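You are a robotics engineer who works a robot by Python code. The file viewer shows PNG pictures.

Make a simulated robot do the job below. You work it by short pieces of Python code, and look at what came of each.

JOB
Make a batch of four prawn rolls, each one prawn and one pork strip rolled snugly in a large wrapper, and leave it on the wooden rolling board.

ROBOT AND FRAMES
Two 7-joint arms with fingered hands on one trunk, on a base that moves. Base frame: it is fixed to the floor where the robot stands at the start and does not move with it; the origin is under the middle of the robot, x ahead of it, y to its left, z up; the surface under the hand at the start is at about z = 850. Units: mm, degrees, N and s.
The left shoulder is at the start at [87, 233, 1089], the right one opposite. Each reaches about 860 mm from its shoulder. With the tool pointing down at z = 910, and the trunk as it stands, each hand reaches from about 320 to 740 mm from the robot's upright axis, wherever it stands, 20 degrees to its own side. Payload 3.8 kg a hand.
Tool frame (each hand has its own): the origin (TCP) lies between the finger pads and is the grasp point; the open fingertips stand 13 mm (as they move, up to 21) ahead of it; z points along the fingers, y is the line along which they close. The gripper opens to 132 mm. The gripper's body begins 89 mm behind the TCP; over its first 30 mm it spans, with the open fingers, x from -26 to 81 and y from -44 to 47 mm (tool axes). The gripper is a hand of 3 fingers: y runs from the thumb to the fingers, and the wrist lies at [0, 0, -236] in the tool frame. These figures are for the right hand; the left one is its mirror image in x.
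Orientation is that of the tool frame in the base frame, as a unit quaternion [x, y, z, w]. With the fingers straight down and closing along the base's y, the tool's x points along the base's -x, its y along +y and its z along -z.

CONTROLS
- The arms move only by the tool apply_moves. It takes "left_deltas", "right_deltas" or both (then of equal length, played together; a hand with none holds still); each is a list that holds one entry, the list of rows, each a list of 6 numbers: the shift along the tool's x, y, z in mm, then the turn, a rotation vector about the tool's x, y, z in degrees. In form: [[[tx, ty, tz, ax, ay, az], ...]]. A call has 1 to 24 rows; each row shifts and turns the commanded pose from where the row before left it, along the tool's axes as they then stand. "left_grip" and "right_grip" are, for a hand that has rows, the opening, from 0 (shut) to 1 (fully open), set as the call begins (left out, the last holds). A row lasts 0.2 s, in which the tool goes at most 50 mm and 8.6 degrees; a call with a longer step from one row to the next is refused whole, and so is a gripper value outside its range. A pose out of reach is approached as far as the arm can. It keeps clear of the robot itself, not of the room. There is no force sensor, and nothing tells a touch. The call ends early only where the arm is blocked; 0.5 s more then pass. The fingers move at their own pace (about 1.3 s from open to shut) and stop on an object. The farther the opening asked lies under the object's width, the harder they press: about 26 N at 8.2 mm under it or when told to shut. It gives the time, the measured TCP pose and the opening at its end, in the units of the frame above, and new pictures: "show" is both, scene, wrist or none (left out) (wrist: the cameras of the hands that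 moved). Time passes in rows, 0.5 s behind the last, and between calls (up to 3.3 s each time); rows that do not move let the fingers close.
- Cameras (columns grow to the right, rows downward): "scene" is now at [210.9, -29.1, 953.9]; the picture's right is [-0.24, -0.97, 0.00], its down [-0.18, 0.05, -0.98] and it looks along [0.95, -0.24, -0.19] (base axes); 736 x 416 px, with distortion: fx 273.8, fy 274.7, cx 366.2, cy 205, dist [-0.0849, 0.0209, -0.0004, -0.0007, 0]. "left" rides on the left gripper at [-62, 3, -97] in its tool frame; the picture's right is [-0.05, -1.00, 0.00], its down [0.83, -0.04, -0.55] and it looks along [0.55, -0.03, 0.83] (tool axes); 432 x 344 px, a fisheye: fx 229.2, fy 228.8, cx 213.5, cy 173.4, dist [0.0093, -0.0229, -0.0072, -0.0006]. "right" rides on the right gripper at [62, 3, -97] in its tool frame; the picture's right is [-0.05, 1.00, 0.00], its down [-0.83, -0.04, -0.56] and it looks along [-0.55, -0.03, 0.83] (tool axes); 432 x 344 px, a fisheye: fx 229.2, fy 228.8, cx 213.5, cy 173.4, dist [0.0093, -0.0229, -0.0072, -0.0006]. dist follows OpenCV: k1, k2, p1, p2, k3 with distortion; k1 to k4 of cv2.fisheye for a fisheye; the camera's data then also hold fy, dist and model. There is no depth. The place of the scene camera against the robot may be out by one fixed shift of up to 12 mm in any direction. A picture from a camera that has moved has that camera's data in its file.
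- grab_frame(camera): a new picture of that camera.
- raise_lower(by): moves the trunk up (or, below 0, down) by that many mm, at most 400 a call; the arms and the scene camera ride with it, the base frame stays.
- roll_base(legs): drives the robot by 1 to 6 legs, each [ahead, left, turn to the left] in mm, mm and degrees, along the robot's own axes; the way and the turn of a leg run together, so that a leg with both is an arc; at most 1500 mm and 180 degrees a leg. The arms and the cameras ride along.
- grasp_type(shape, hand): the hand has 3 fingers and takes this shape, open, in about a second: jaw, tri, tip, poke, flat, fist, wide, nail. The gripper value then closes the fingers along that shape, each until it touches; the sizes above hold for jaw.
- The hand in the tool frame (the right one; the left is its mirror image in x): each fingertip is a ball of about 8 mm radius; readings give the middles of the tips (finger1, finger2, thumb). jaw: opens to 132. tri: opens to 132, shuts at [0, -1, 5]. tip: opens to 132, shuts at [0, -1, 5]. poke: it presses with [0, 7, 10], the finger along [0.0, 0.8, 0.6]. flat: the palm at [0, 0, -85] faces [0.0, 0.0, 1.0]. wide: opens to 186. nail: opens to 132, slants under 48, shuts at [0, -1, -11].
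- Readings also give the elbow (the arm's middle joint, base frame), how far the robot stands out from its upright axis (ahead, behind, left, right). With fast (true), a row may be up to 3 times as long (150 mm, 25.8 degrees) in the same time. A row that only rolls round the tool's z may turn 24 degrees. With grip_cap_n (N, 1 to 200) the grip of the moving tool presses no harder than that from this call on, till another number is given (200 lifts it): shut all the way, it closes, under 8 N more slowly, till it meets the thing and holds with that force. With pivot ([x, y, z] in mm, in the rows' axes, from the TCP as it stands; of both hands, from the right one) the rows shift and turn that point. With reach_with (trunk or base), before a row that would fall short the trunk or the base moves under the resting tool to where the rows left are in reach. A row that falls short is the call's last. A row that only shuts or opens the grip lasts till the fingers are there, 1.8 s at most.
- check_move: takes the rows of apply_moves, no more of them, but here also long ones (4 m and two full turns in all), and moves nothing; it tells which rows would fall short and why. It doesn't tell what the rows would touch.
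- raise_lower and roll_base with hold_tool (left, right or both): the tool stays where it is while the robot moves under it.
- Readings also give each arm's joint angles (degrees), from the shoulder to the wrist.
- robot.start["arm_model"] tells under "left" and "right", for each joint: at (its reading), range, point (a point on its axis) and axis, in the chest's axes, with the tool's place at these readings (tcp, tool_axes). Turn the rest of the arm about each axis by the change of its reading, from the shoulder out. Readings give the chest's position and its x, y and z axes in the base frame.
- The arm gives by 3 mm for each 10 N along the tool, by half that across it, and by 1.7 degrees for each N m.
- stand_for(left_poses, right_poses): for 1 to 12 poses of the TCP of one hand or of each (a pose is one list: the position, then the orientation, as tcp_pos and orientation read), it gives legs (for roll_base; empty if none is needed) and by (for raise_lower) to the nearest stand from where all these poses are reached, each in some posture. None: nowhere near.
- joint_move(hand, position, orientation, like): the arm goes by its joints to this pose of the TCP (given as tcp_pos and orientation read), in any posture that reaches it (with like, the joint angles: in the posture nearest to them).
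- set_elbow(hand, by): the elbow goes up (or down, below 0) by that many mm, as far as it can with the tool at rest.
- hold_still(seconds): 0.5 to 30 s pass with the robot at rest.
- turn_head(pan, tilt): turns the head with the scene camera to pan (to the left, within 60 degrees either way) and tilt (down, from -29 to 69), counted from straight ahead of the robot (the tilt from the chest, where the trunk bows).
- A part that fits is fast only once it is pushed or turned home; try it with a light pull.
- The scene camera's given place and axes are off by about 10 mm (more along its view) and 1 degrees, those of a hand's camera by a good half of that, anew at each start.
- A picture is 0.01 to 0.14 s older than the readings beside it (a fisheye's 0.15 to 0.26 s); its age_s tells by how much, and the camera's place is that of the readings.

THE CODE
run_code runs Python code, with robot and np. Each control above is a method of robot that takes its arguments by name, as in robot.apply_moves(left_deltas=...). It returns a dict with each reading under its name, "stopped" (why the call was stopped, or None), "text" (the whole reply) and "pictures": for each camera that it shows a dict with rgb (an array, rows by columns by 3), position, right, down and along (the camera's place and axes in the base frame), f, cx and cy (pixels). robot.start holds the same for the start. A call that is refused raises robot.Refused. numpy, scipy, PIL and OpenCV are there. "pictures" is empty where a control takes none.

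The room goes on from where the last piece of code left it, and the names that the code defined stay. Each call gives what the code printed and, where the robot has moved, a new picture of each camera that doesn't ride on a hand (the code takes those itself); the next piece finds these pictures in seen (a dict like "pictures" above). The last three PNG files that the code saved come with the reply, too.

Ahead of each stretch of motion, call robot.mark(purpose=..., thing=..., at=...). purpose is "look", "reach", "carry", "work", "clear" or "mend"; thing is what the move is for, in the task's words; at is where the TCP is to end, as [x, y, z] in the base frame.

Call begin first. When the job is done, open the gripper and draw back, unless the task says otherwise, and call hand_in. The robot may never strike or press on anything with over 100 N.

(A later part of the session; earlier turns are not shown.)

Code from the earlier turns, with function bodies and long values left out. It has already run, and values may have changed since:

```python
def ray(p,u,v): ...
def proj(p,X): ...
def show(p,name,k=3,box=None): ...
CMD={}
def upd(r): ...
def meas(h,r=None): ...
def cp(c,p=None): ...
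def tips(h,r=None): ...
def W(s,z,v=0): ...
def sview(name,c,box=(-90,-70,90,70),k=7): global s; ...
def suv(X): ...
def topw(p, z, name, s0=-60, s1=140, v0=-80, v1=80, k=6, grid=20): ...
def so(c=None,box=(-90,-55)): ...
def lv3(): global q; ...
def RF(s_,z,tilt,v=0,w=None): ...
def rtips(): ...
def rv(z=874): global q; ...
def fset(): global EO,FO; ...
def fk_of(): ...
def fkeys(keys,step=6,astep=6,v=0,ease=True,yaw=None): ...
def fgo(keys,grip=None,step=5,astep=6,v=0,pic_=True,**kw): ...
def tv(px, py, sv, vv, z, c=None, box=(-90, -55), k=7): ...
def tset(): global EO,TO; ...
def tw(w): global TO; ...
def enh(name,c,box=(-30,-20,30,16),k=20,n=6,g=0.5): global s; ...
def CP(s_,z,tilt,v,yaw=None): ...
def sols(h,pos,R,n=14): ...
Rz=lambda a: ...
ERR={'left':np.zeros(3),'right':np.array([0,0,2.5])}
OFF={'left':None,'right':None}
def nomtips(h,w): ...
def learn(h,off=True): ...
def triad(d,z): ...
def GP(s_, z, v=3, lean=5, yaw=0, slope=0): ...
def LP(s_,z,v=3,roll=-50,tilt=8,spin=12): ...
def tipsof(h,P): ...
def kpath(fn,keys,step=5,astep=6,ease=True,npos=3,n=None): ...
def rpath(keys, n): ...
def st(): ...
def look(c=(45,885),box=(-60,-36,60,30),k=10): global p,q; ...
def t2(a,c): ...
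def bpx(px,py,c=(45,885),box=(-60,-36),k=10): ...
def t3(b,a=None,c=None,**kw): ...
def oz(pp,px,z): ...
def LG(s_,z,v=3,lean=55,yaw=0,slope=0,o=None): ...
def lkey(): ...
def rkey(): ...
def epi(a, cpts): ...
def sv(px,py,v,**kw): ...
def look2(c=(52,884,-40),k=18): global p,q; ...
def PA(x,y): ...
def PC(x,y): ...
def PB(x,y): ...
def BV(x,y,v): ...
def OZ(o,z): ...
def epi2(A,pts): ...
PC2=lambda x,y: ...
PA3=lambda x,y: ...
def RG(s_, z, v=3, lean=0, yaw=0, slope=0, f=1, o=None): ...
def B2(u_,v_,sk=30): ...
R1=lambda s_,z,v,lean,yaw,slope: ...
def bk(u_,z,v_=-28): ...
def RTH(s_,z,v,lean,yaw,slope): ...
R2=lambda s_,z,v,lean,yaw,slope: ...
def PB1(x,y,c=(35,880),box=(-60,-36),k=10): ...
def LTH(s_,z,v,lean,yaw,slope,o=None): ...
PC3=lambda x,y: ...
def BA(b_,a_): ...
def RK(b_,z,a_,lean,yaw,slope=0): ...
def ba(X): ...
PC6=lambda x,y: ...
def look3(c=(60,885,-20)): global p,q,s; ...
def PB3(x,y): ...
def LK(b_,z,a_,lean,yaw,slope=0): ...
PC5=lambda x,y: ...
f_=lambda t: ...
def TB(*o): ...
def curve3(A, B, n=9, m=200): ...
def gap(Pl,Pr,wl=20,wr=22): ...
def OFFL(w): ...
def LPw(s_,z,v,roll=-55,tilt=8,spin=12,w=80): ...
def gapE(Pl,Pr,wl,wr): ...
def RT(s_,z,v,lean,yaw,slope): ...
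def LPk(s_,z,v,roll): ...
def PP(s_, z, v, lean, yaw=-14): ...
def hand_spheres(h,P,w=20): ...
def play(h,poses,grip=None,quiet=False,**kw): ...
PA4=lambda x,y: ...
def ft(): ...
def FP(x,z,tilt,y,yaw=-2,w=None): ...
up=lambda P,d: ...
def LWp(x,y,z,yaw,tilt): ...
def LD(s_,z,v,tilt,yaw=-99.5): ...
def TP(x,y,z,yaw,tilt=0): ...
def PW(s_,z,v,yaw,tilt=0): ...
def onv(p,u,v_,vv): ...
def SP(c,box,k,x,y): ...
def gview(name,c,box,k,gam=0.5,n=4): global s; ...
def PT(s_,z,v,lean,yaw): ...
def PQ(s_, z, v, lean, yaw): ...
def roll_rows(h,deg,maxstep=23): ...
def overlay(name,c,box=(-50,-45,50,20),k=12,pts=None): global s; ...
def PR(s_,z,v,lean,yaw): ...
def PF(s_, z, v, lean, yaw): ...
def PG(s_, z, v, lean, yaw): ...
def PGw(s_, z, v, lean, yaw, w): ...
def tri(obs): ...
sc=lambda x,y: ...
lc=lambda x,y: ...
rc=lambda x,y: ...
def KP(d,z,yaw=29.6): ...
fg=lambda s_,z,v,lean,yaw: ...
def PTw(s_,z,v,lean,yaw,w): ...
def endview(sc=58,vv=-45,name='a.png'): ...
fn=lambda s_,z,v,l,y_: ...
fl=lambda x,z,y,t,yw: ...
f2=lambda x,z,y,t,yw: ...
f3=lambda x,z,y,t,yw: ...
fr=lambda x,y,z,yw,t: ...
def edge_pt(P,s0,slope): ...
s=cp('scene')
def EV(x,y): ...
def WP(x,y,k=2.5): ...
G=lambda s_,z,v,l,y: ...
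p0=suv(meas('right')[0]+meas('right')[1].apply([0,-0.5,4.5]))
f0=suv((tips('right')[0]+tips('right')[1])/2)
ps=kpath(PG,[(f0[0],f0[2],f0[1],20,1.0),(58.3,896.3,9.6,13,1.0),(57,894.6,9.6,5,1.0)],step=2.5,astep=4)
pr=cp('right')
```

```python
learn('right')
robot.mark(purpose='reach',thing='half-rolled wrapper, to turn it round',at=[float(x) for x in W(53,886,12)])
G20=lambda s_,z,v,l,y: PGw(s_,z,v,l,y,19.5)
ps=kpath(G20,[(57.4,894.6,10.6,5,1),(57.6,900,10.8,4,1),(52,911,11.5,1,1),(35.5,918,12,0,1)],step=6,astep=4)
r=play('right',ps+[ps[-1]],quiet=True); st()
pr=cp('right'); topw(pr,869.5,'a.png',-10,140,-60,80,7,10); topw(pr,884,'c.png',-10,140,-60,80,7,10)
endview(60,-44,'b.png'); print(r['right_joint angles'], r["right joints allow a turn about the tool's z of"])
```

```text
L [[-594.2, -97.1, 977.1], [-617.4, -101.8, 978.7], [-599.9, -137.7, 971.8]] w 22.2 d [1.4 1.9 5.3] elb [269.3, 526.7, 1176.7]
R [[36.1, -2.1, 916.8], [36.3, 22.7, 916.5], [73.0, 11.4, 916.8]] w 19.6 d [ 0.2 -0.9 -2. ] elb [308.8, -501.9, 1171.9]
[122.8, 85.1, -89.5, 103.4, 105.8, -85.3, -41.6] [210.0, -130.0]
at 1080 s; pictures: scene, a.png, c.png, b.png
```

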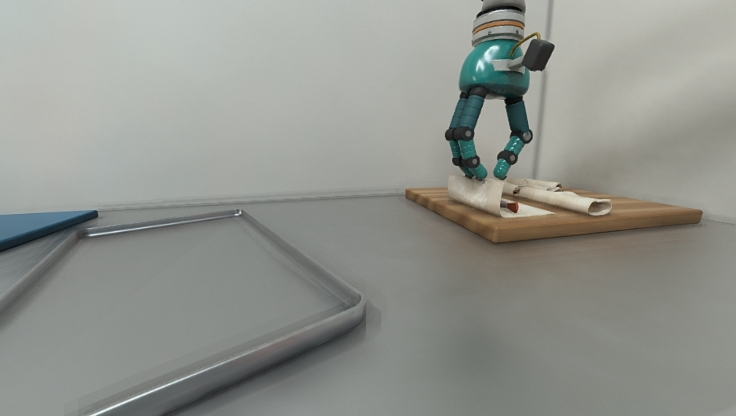

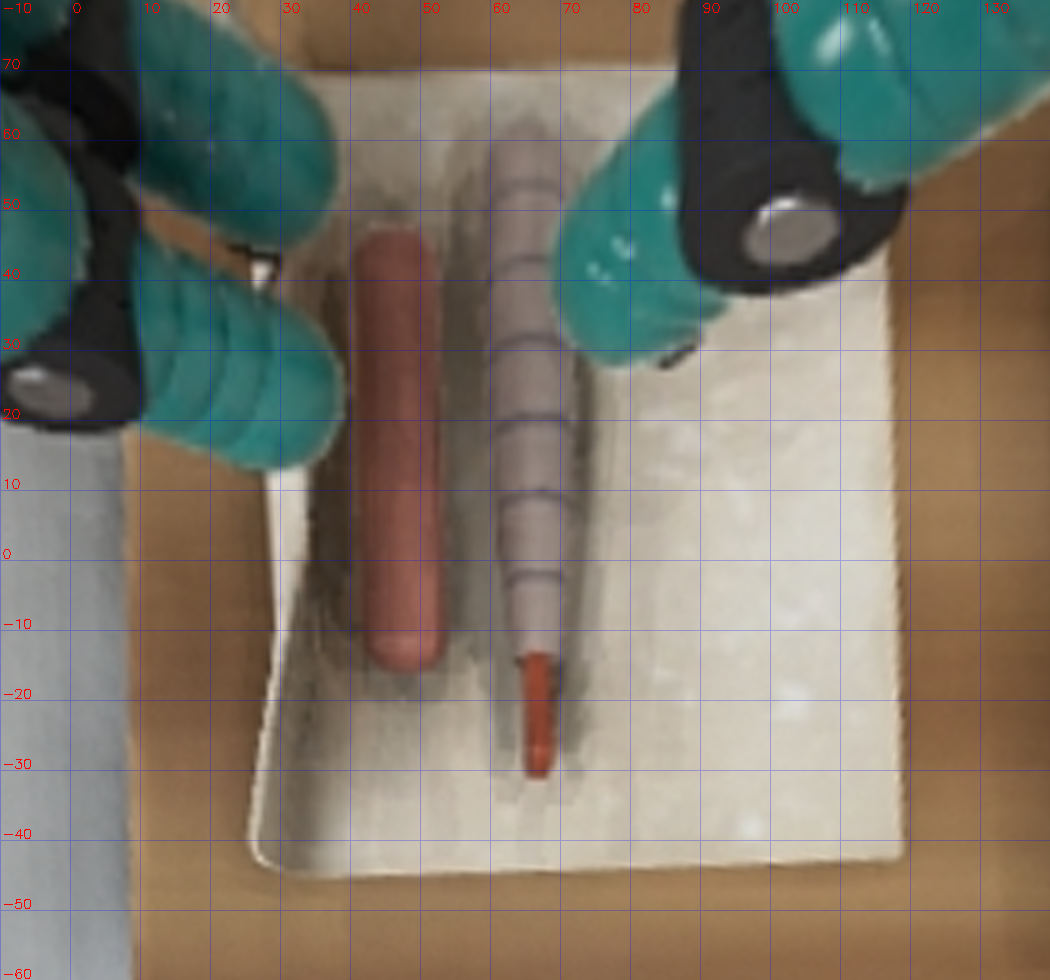

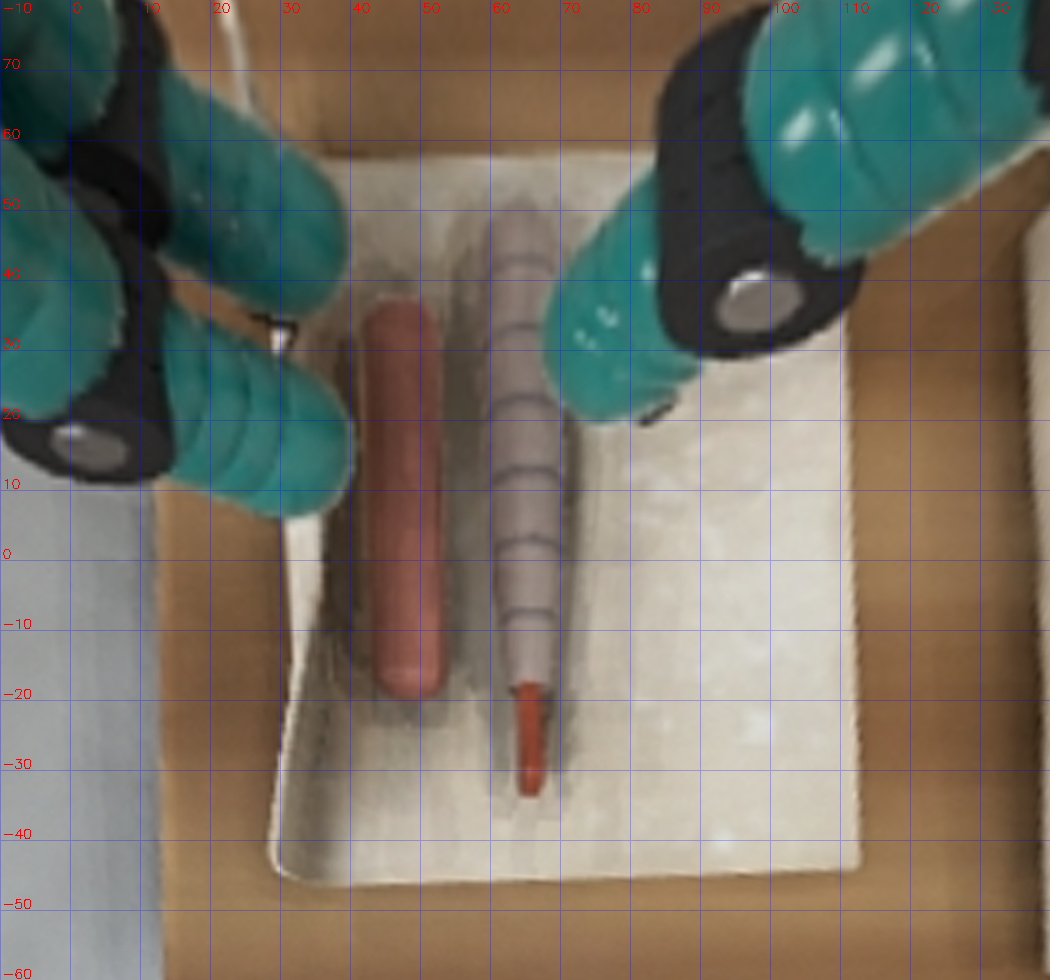

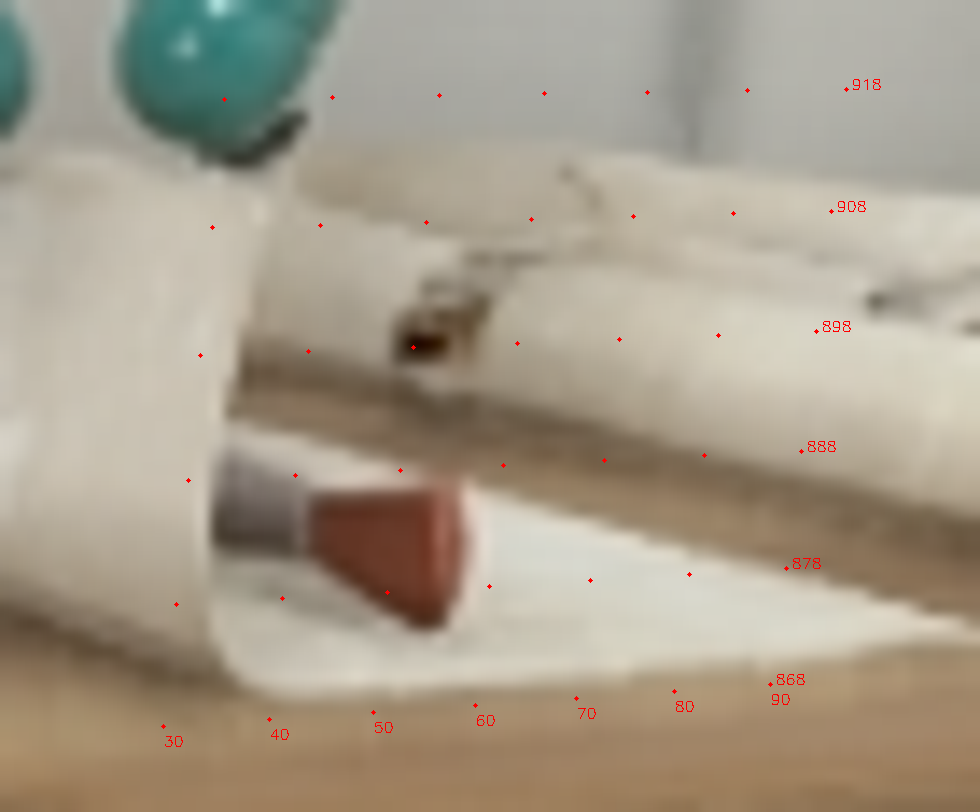

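```python
sview('a.png',W(45,895,10),(-45,-35,55,35),12)
pr=cp('right'); show(pr,'b.png',6,(170,40,320,260))
print(pr.get('age_s'))
```

```text
0.236
at 1080 s; pictures: a.png, b.png
```

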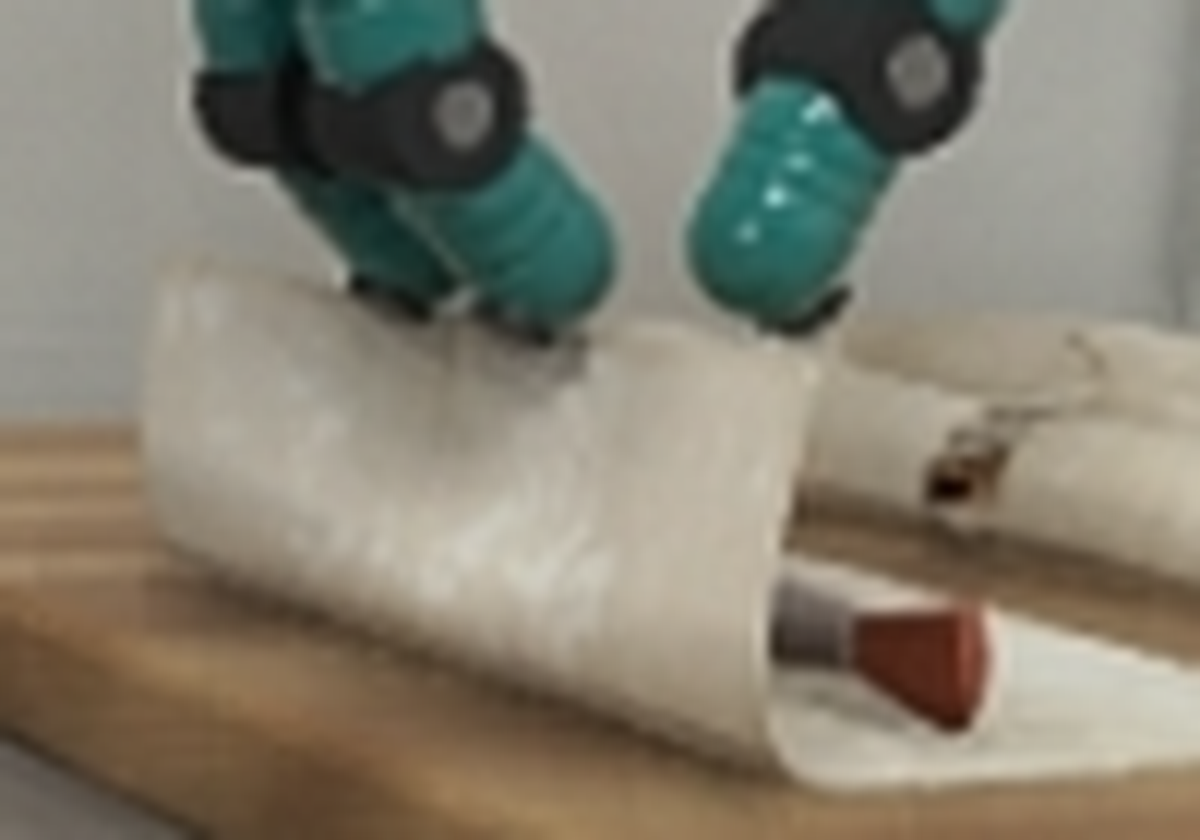

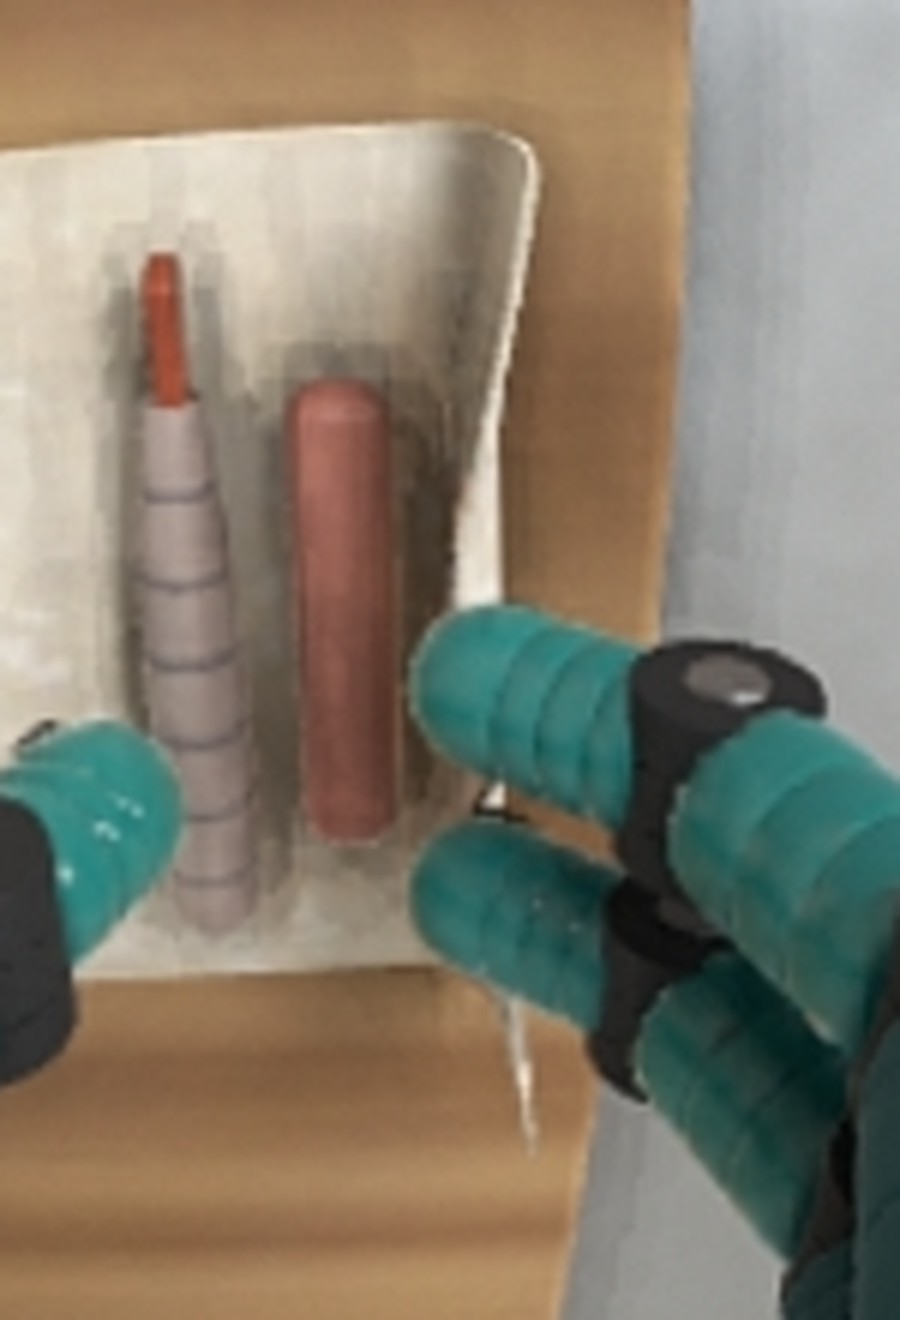

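```python
learn('right')
robot.mark(purpose='mend',thing='wrapper flap that sprang up',at=[float(x) for x in W(-6,930,12)])
p0=suv(meas('right')[0]+meas('right')[1].apply([0,-0.5,4.5])); print(p0)
ps=kpath(PP,[(p0[0],p0[2],p0[1],0,1),(p0[0]-2,926,11.5,0,-3),(35,930,12,0,-15),(-6,929,12,0,-42)],step=14,astep=8)
r=play('right',ps,quiet=True)
r=play('right',roll_rows('right',136),grip=36/132,grip_cap_n=200); learn('right'); st()
pr=cp('right'); topw(pr,875,'a.png',-20,130,-60,80,7,10); show(pr,'c.png',2.5)
endview(45,-44,'b.png')
```

```text
[ 54.7  11.  917.1]
t=1083.6 stopped=None
 right: [ 572.1 -272.   932.8] cmd-meas [-2.1 -0.4 -1.3] dR 0.5 w=35.4 J=[136.2, 76.3, -103.5, 102.0, 111.2, -80.0, 142.8] elb=[343.9, -462.2, 1208.0]
L [[-593.9, -97.1, 977.1], [-617.2, -101.8, 978.7], [-599.7, -137.8, 971.8]] w 22.2 d [1.5 2.1 5.3] elb [268.5, 523.7, 1175.5]
R [[19.2, 27.5, 927.6], [19.9, 3.0, 927.5], [-33.9, 14.0, 927.4]] w 35.4 d [-2.1 -0.4 -1.3] elb [343.9, -462.2, 1208.0]
at 1084 s; pictures: scene, a.png, c.png, b.png
```

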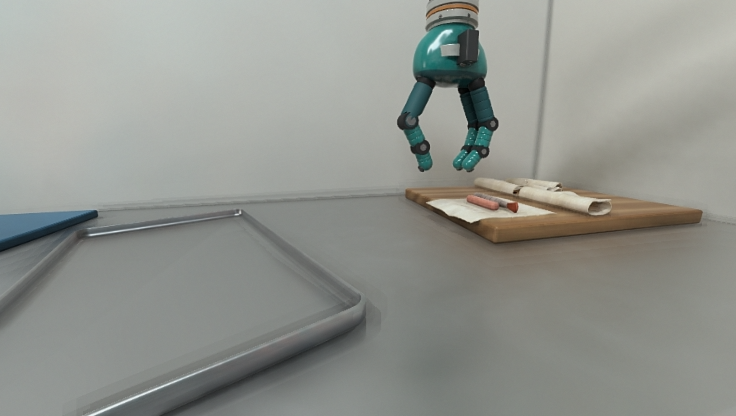

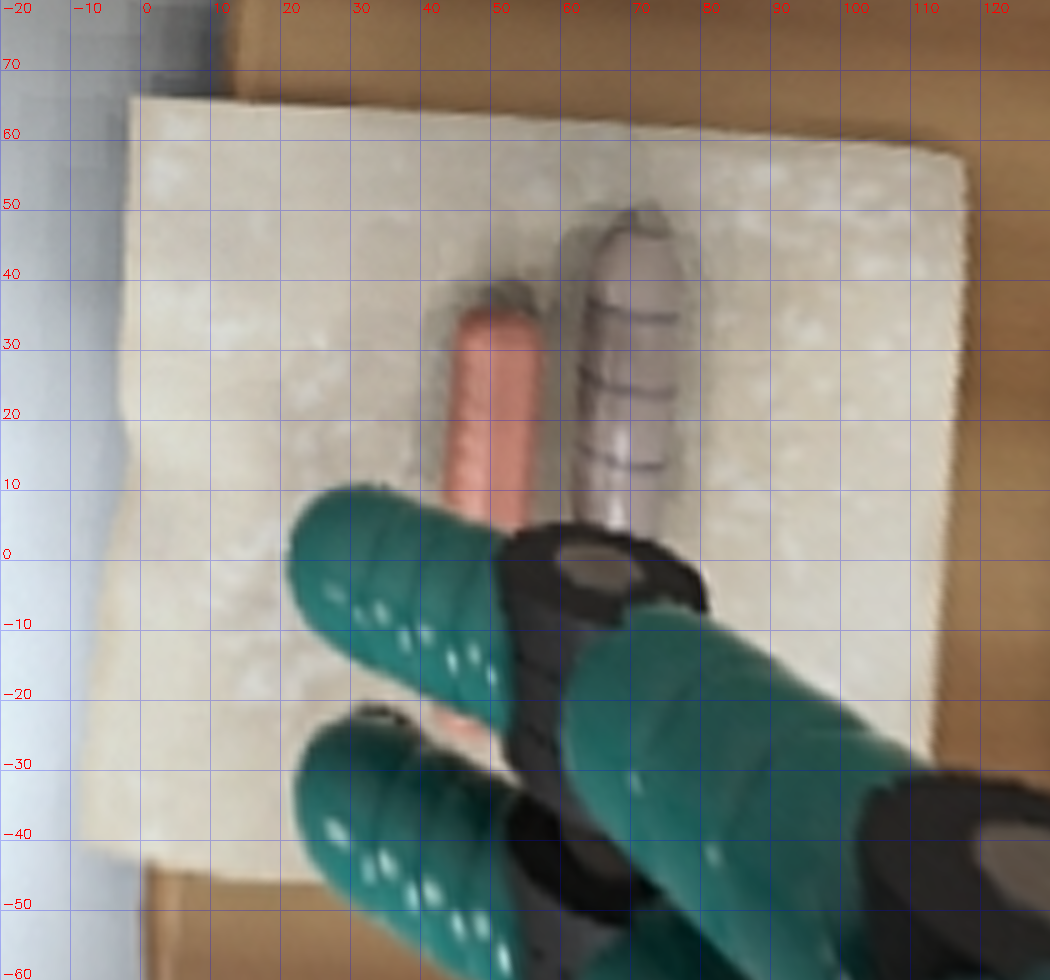

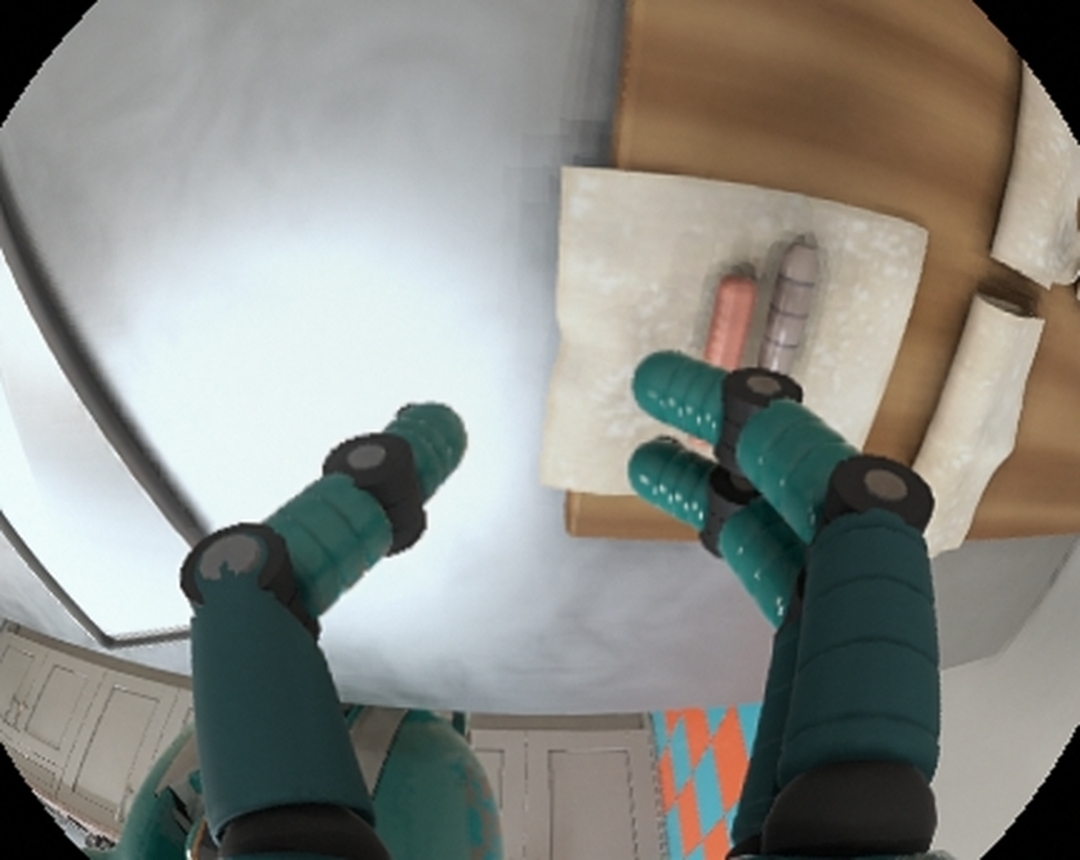

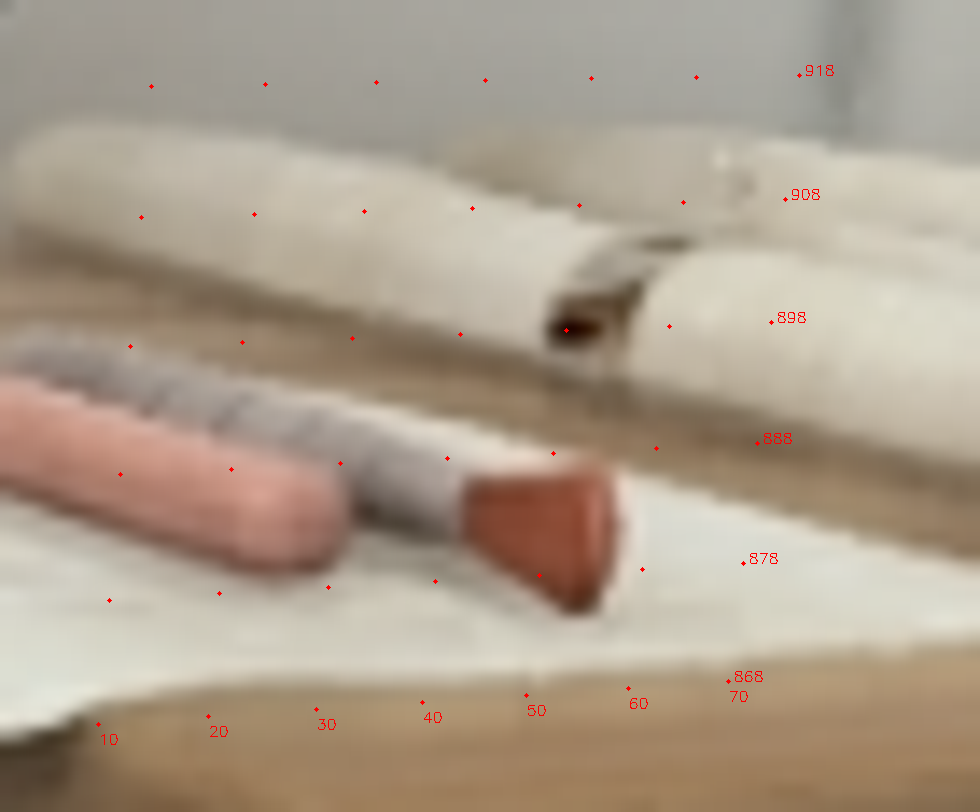

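```python
pr=cp('right'); topw(pr,869.5,'a.png',-20,130,-60,80,7,10); 
sview('b.png',W(20,870,10),(-50,-35,70,30),10)
```

```text
at 1084 s; pictures: a.png, b.png
```

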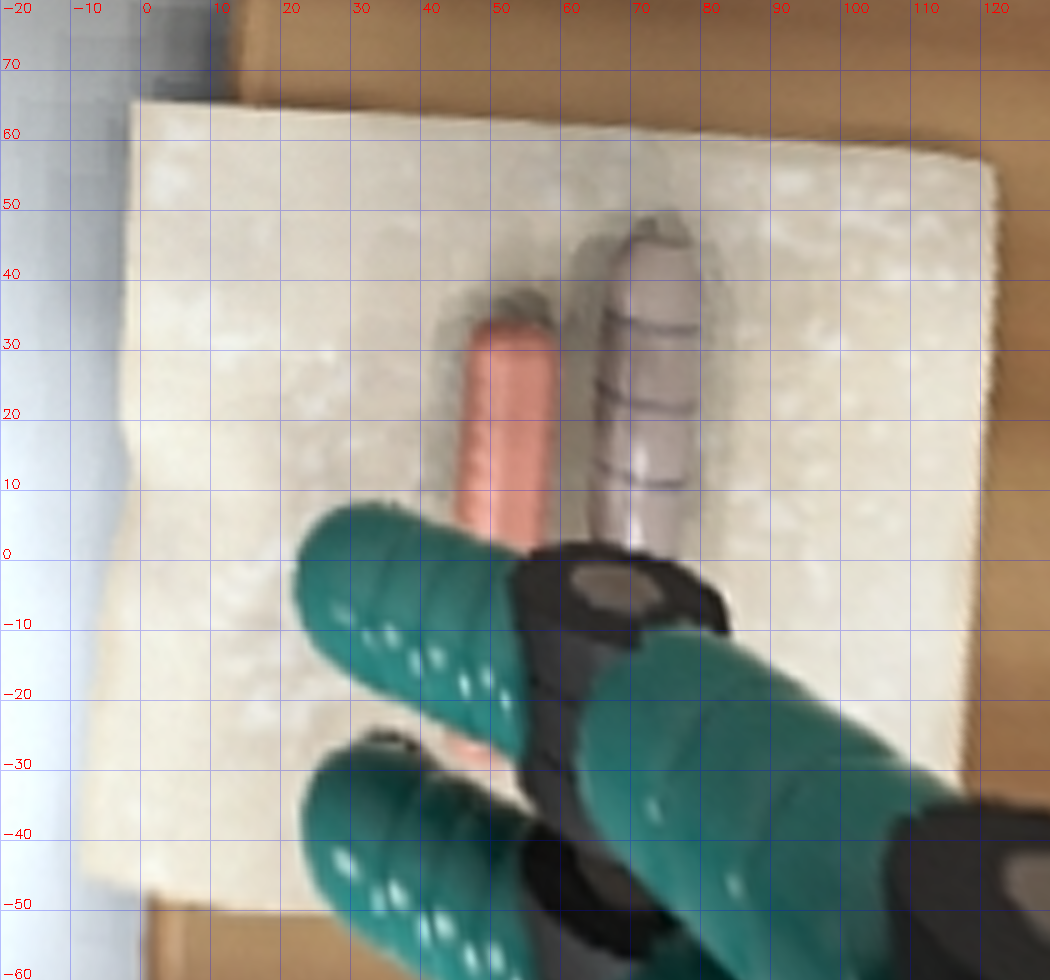

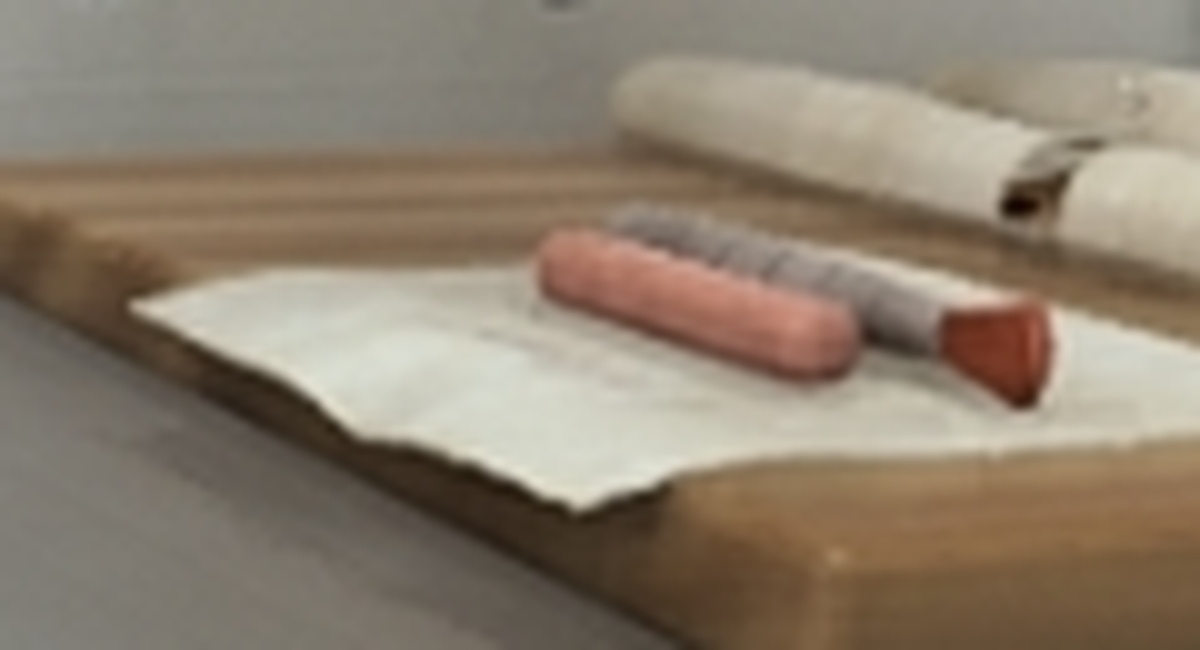

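```python
upd(robot.hold_still(seconds=0.5)); learn('right'); st()
pr=cp('right'); topw(pr,869.5,'a.png',-20,130,-60,80,7,10); show(pr,'c.png',6,(190,50,300,220))
c=W(20,870,10); box=(-50,-35,70,30)
sview('b.png',c,box,10)
```

```text
L [[-594.1, -97.0, 977.2], [-617.3, -101.7, 978.8], [-599.8, -137.7, 971.9]] w 22.2 d [1.4 2.  5.2] elb [268.5, 523.7, 1175.5]
R [[19.1, 27.6, 927.7], [19.8, 3.1, 927.7], [-33.9, 13.9, 927.5]] w 35.4 d [-2.1 -0.5 -1.4] elb [343.9, -462.2, 1208.0]
at 1084 s; pictures: scene, a.png, c.png, b.png
```

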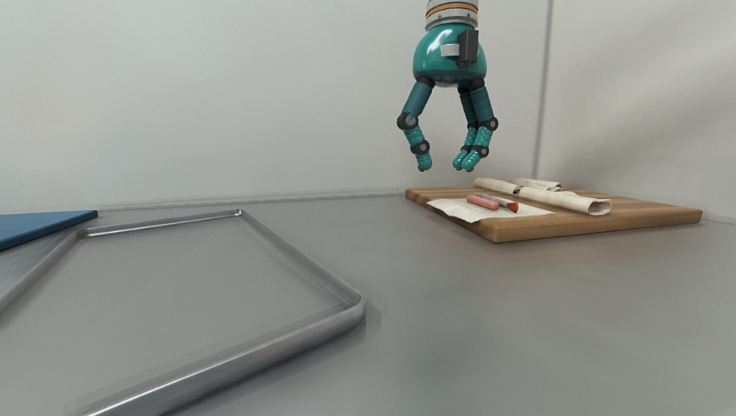

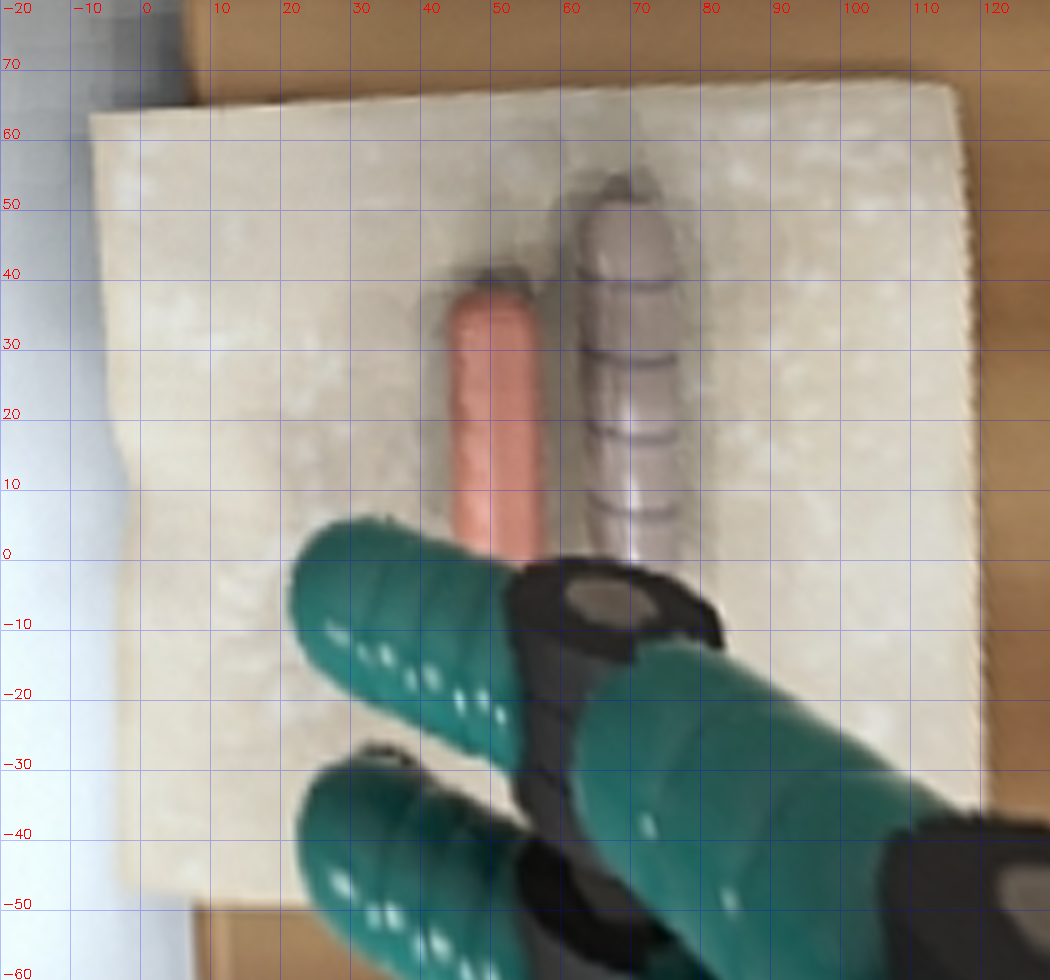

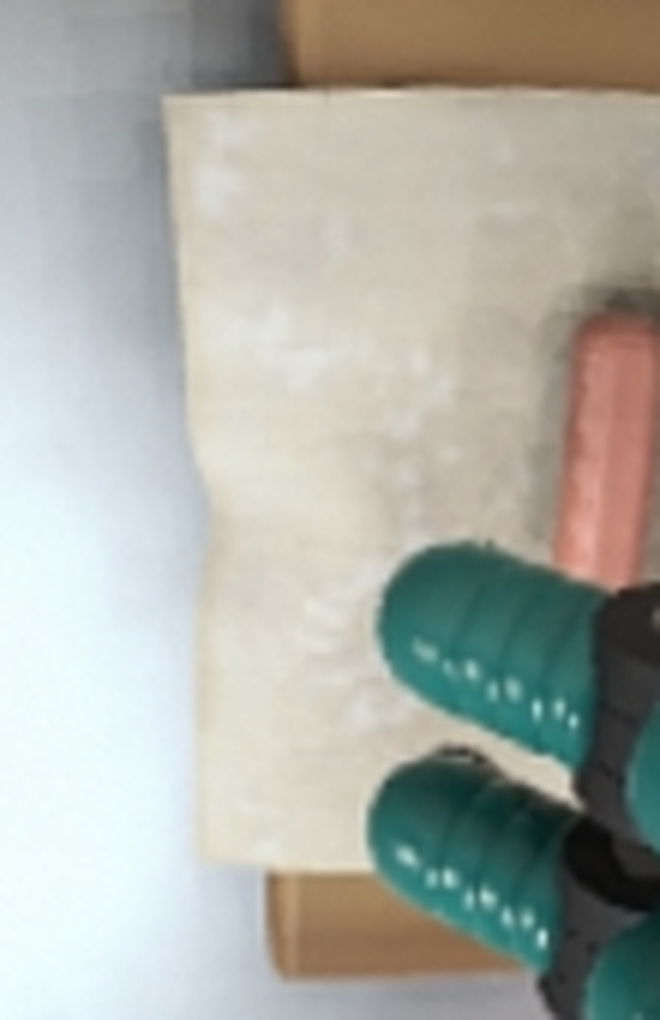

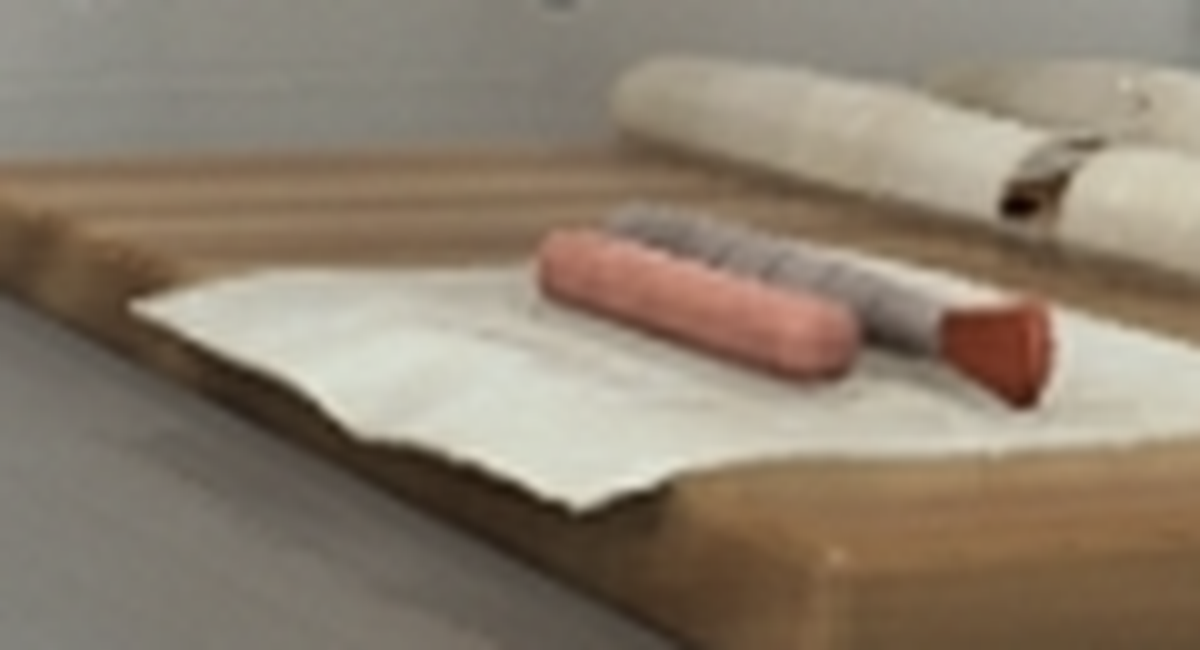

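```python
def WP6(x,y): return (pr,190+x/6-0.5,50+y/6-0.5)
print('far',tri([SP(c,box,10,130,305),WP6(165,97)]),'near',tri([SP(c,box,10,578,512),WP6(200,862)]),'notch',tri([SP(c,box,10,358,438),WP6(214,510)]))
for x,y in [(130,305),(200,348),(250,370),(300,393),(330,417),(358,438),(410,442),(470,460),(520,487),(578,512)]:
    print(x,y,edge_pt(SP(c,box,10,x,y),-4.2,-0.035))
```

```text
far [ -7.9  64.  867.7] near [ -3.6 -47.7 867.4] notch [ -1.3   7.4 861.5]
130 305 [ -6.6  69.4 866.6]
200 348 [ -5.8  46.5 865. ]
250 370 [ -5.3  31.7 865.1]
300 393 [ -4.8  17.9 865.1]
330 417 [ -4.5   9.9 863.8]
358 438 [ -4.3   2.7 862.8]
410 442 [ -3.9  -9.4 865.3]
470 460 [ -3.4 -22.5 866.4]
520 487 [ -3.  -33.  865.9]
578 512 [ -2.7 -44.2 866. ]
at 1084 s; pictures: none, as the robot has not moved
```

```python
robot.mark(purpose='mend',thing='wrapper edge, to fold the flap again longer',at=[float(x) for x in W(2,876,10)])
r=play('right',roll_rows('right',-130),grip=18.5/132,quiet=True)
T_,R_=CMD['right']; f0=suv(T_-ERR['right']+R_.apply([0,8.3+9.25,5.0])); y0=np.degrees(np.arctan2(*R_.apply([0,1,0])[[1,0]]))-80.5; print(f0,y0)
ERR['right']=np.array([-0.3,-0.5,-2.8])
ps=kpath(G,[(f0[0],f0[2],f0[1],0,y0),(-23,905,7,-12,-22),(-23,886,9.5,-25,-4),(-22,873,10,-32,2)],step=9,astep=6.6)
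r=play('right',ps+[ps[-1]]*2,quiet=True); learn('right'); st()
pr=cp('right'); topw(pr,865,'a.png',-40,120,-60,80,7,10); show(pr,'c.png',2.5)
sview('b.png',W(0,870,10),(-45,-40,55,25),12)
```

```text
[-18.1  27.7 927.9] -48.00000000000002
L [[-594.0, -97.0, 977.2], [-617.2, -101.7, 978.8], [-599.7, -137.7, 971.9]] w 22.2 d [1.4 2.1 5.2] elb [265.4, 526.3, 1178.8]
R [[-20.8, -3.2, 873.8], [-21.4, 20.6, 873.4], [7.6, 10.0, 892.1]] w 17.8 d [ 1.  -0.2 -2.5] elb [422.1, -377.4, 1174.5]
at 1088 s; pictures: scene, a.png, c.png, b.png
```

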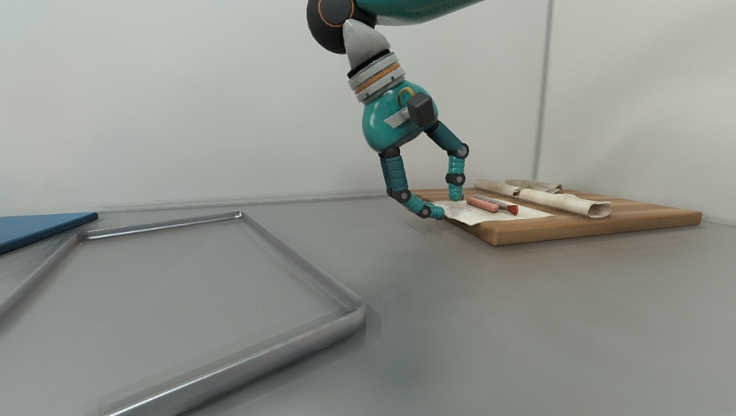

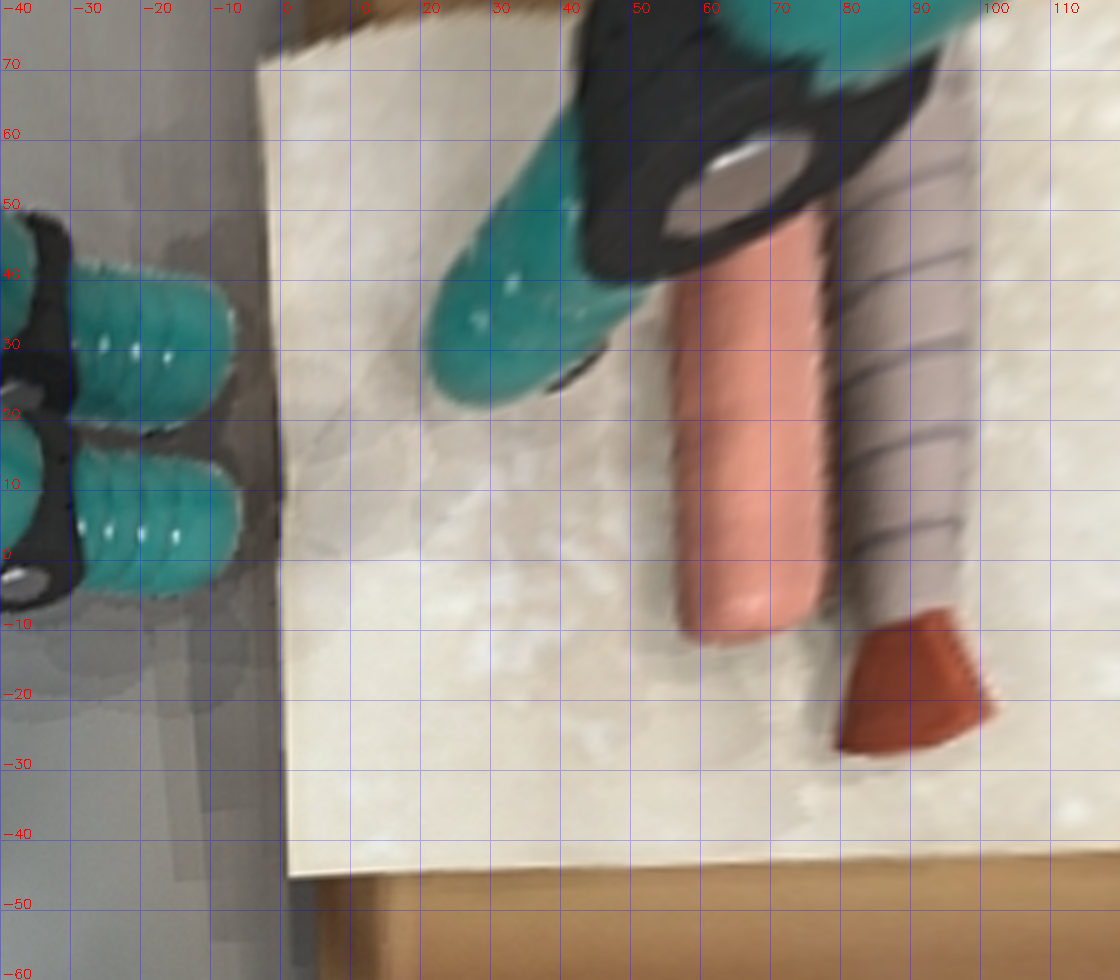

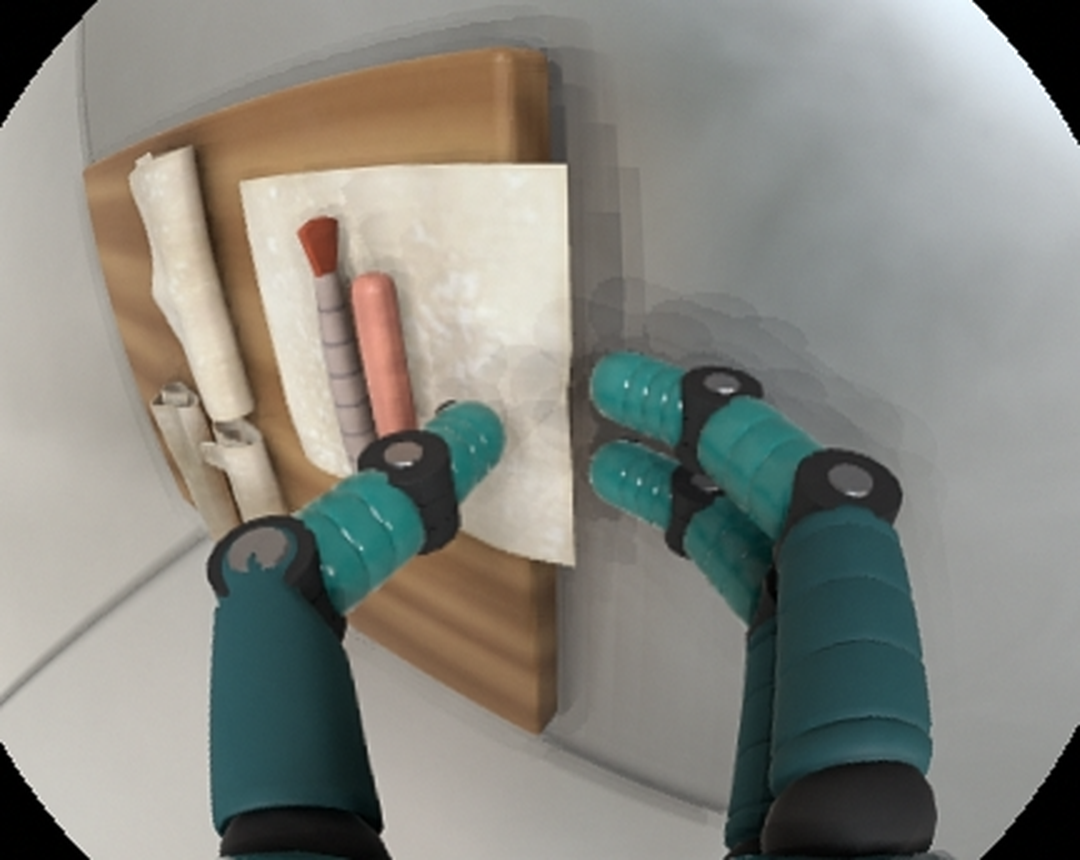

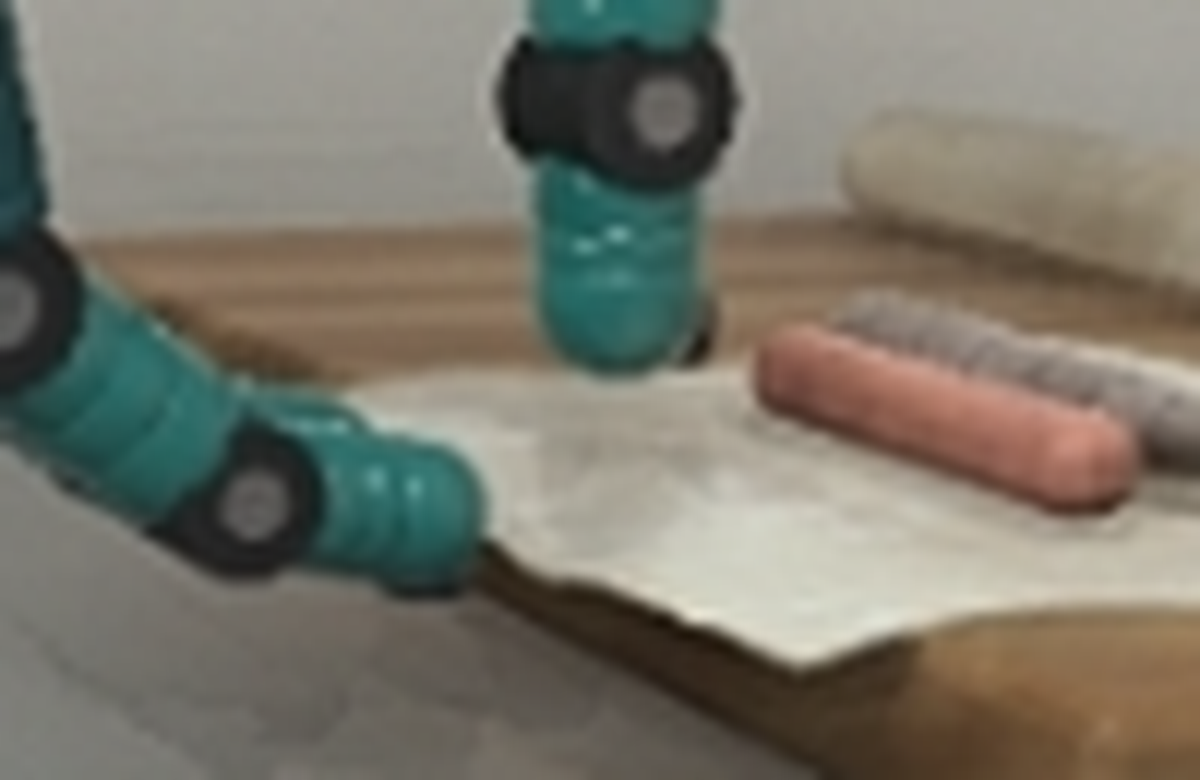

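```python
c=W(0,870,10); box=(-45,-40,55,25)
uv=proj(s,c)[0].astype(int)
for X in tips('right'): print(((proj(s,X)[0]-uv-np.array(box[:2])+0.5)*12).round())
print('near',tri([SP(c,box,12,805,670),(pr,566/2.5-.5,166/2.5-.5)]))
# edge: wrist plane through the edge, cut by scene rays
o=np.array(pr['position']); d1=ray(pr,568/2.5-.5,250/2.5-.5); d2=ray(pr,573/2.5-.5,480/2.5-.5); n=np.cross(d1,d2)
for x,y in [(500,548),(545,580),(600,585),(660,605),(730,635),(805,670)]:
    P=SP(c,box,12,x,y); d=ray(*P); q=np.array(s['position']); t=((o-q)@n)/(d@n); print((x,y),suv(q+t*d).round(1))
print(suv(o))
```

```text
[424. 496.]
[320. 451.]
[625. 286.]
near [ -1.1 -44.6 866.7]
(500, 548) [  1.3  22.1 861. ]
(545, 580) [  2.6  13.8 859.4]
(600, 585) [  1.3  -0.1 862.5]
(660, 605) [  1.1 -12.5 863.6]
(730, 635) [  1.4 -25.3 864. ]
(805, 670) [  1.9 -37.7 864. ]
[-59.5 -60.7 972.4]
at 1088 s; pictures: none, as the robot has not moved
```

```python
vv=10.5
f0=suv((tips('right')[0]+tips('right')[1])/2)
ps=kpath(PG,[(f0[0],f0[2],f0[1],-32,2),(-18.5,865,9.5,-32,2),(-14,860.3,9.6,-32,2),(-9.5,860.0,9.6,-32,2)],step=4,astep=4)
r=play('right',ps+[ps[-1]],quiet=True); learn('right'); st()
pr=cp('right'); show(pr,'c.png',6,(170,60,320,240))
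sview('b.png',W(0,870,10),(-45,-40,55,25),12)
```

```text
L [[-594.2, -97.2, 977.1], [-617.5, -101.9, 978.7], [-600.0, -137.8, 971.8]] w 22.2 d [1.5 1.8 5.3] elb [269.9, 526.6, 1177.5]
R [[-9.6, -1.7, 862.2], [-10.2, 22.1, 861.8], [18.8, 11.4, 880.5]] w 18.2 d [ 0.3 -0.5 -4.5] elb [419.6, -384.9, 1169.1]
at 1090 s; pictures: scene, c.png, b.png
```

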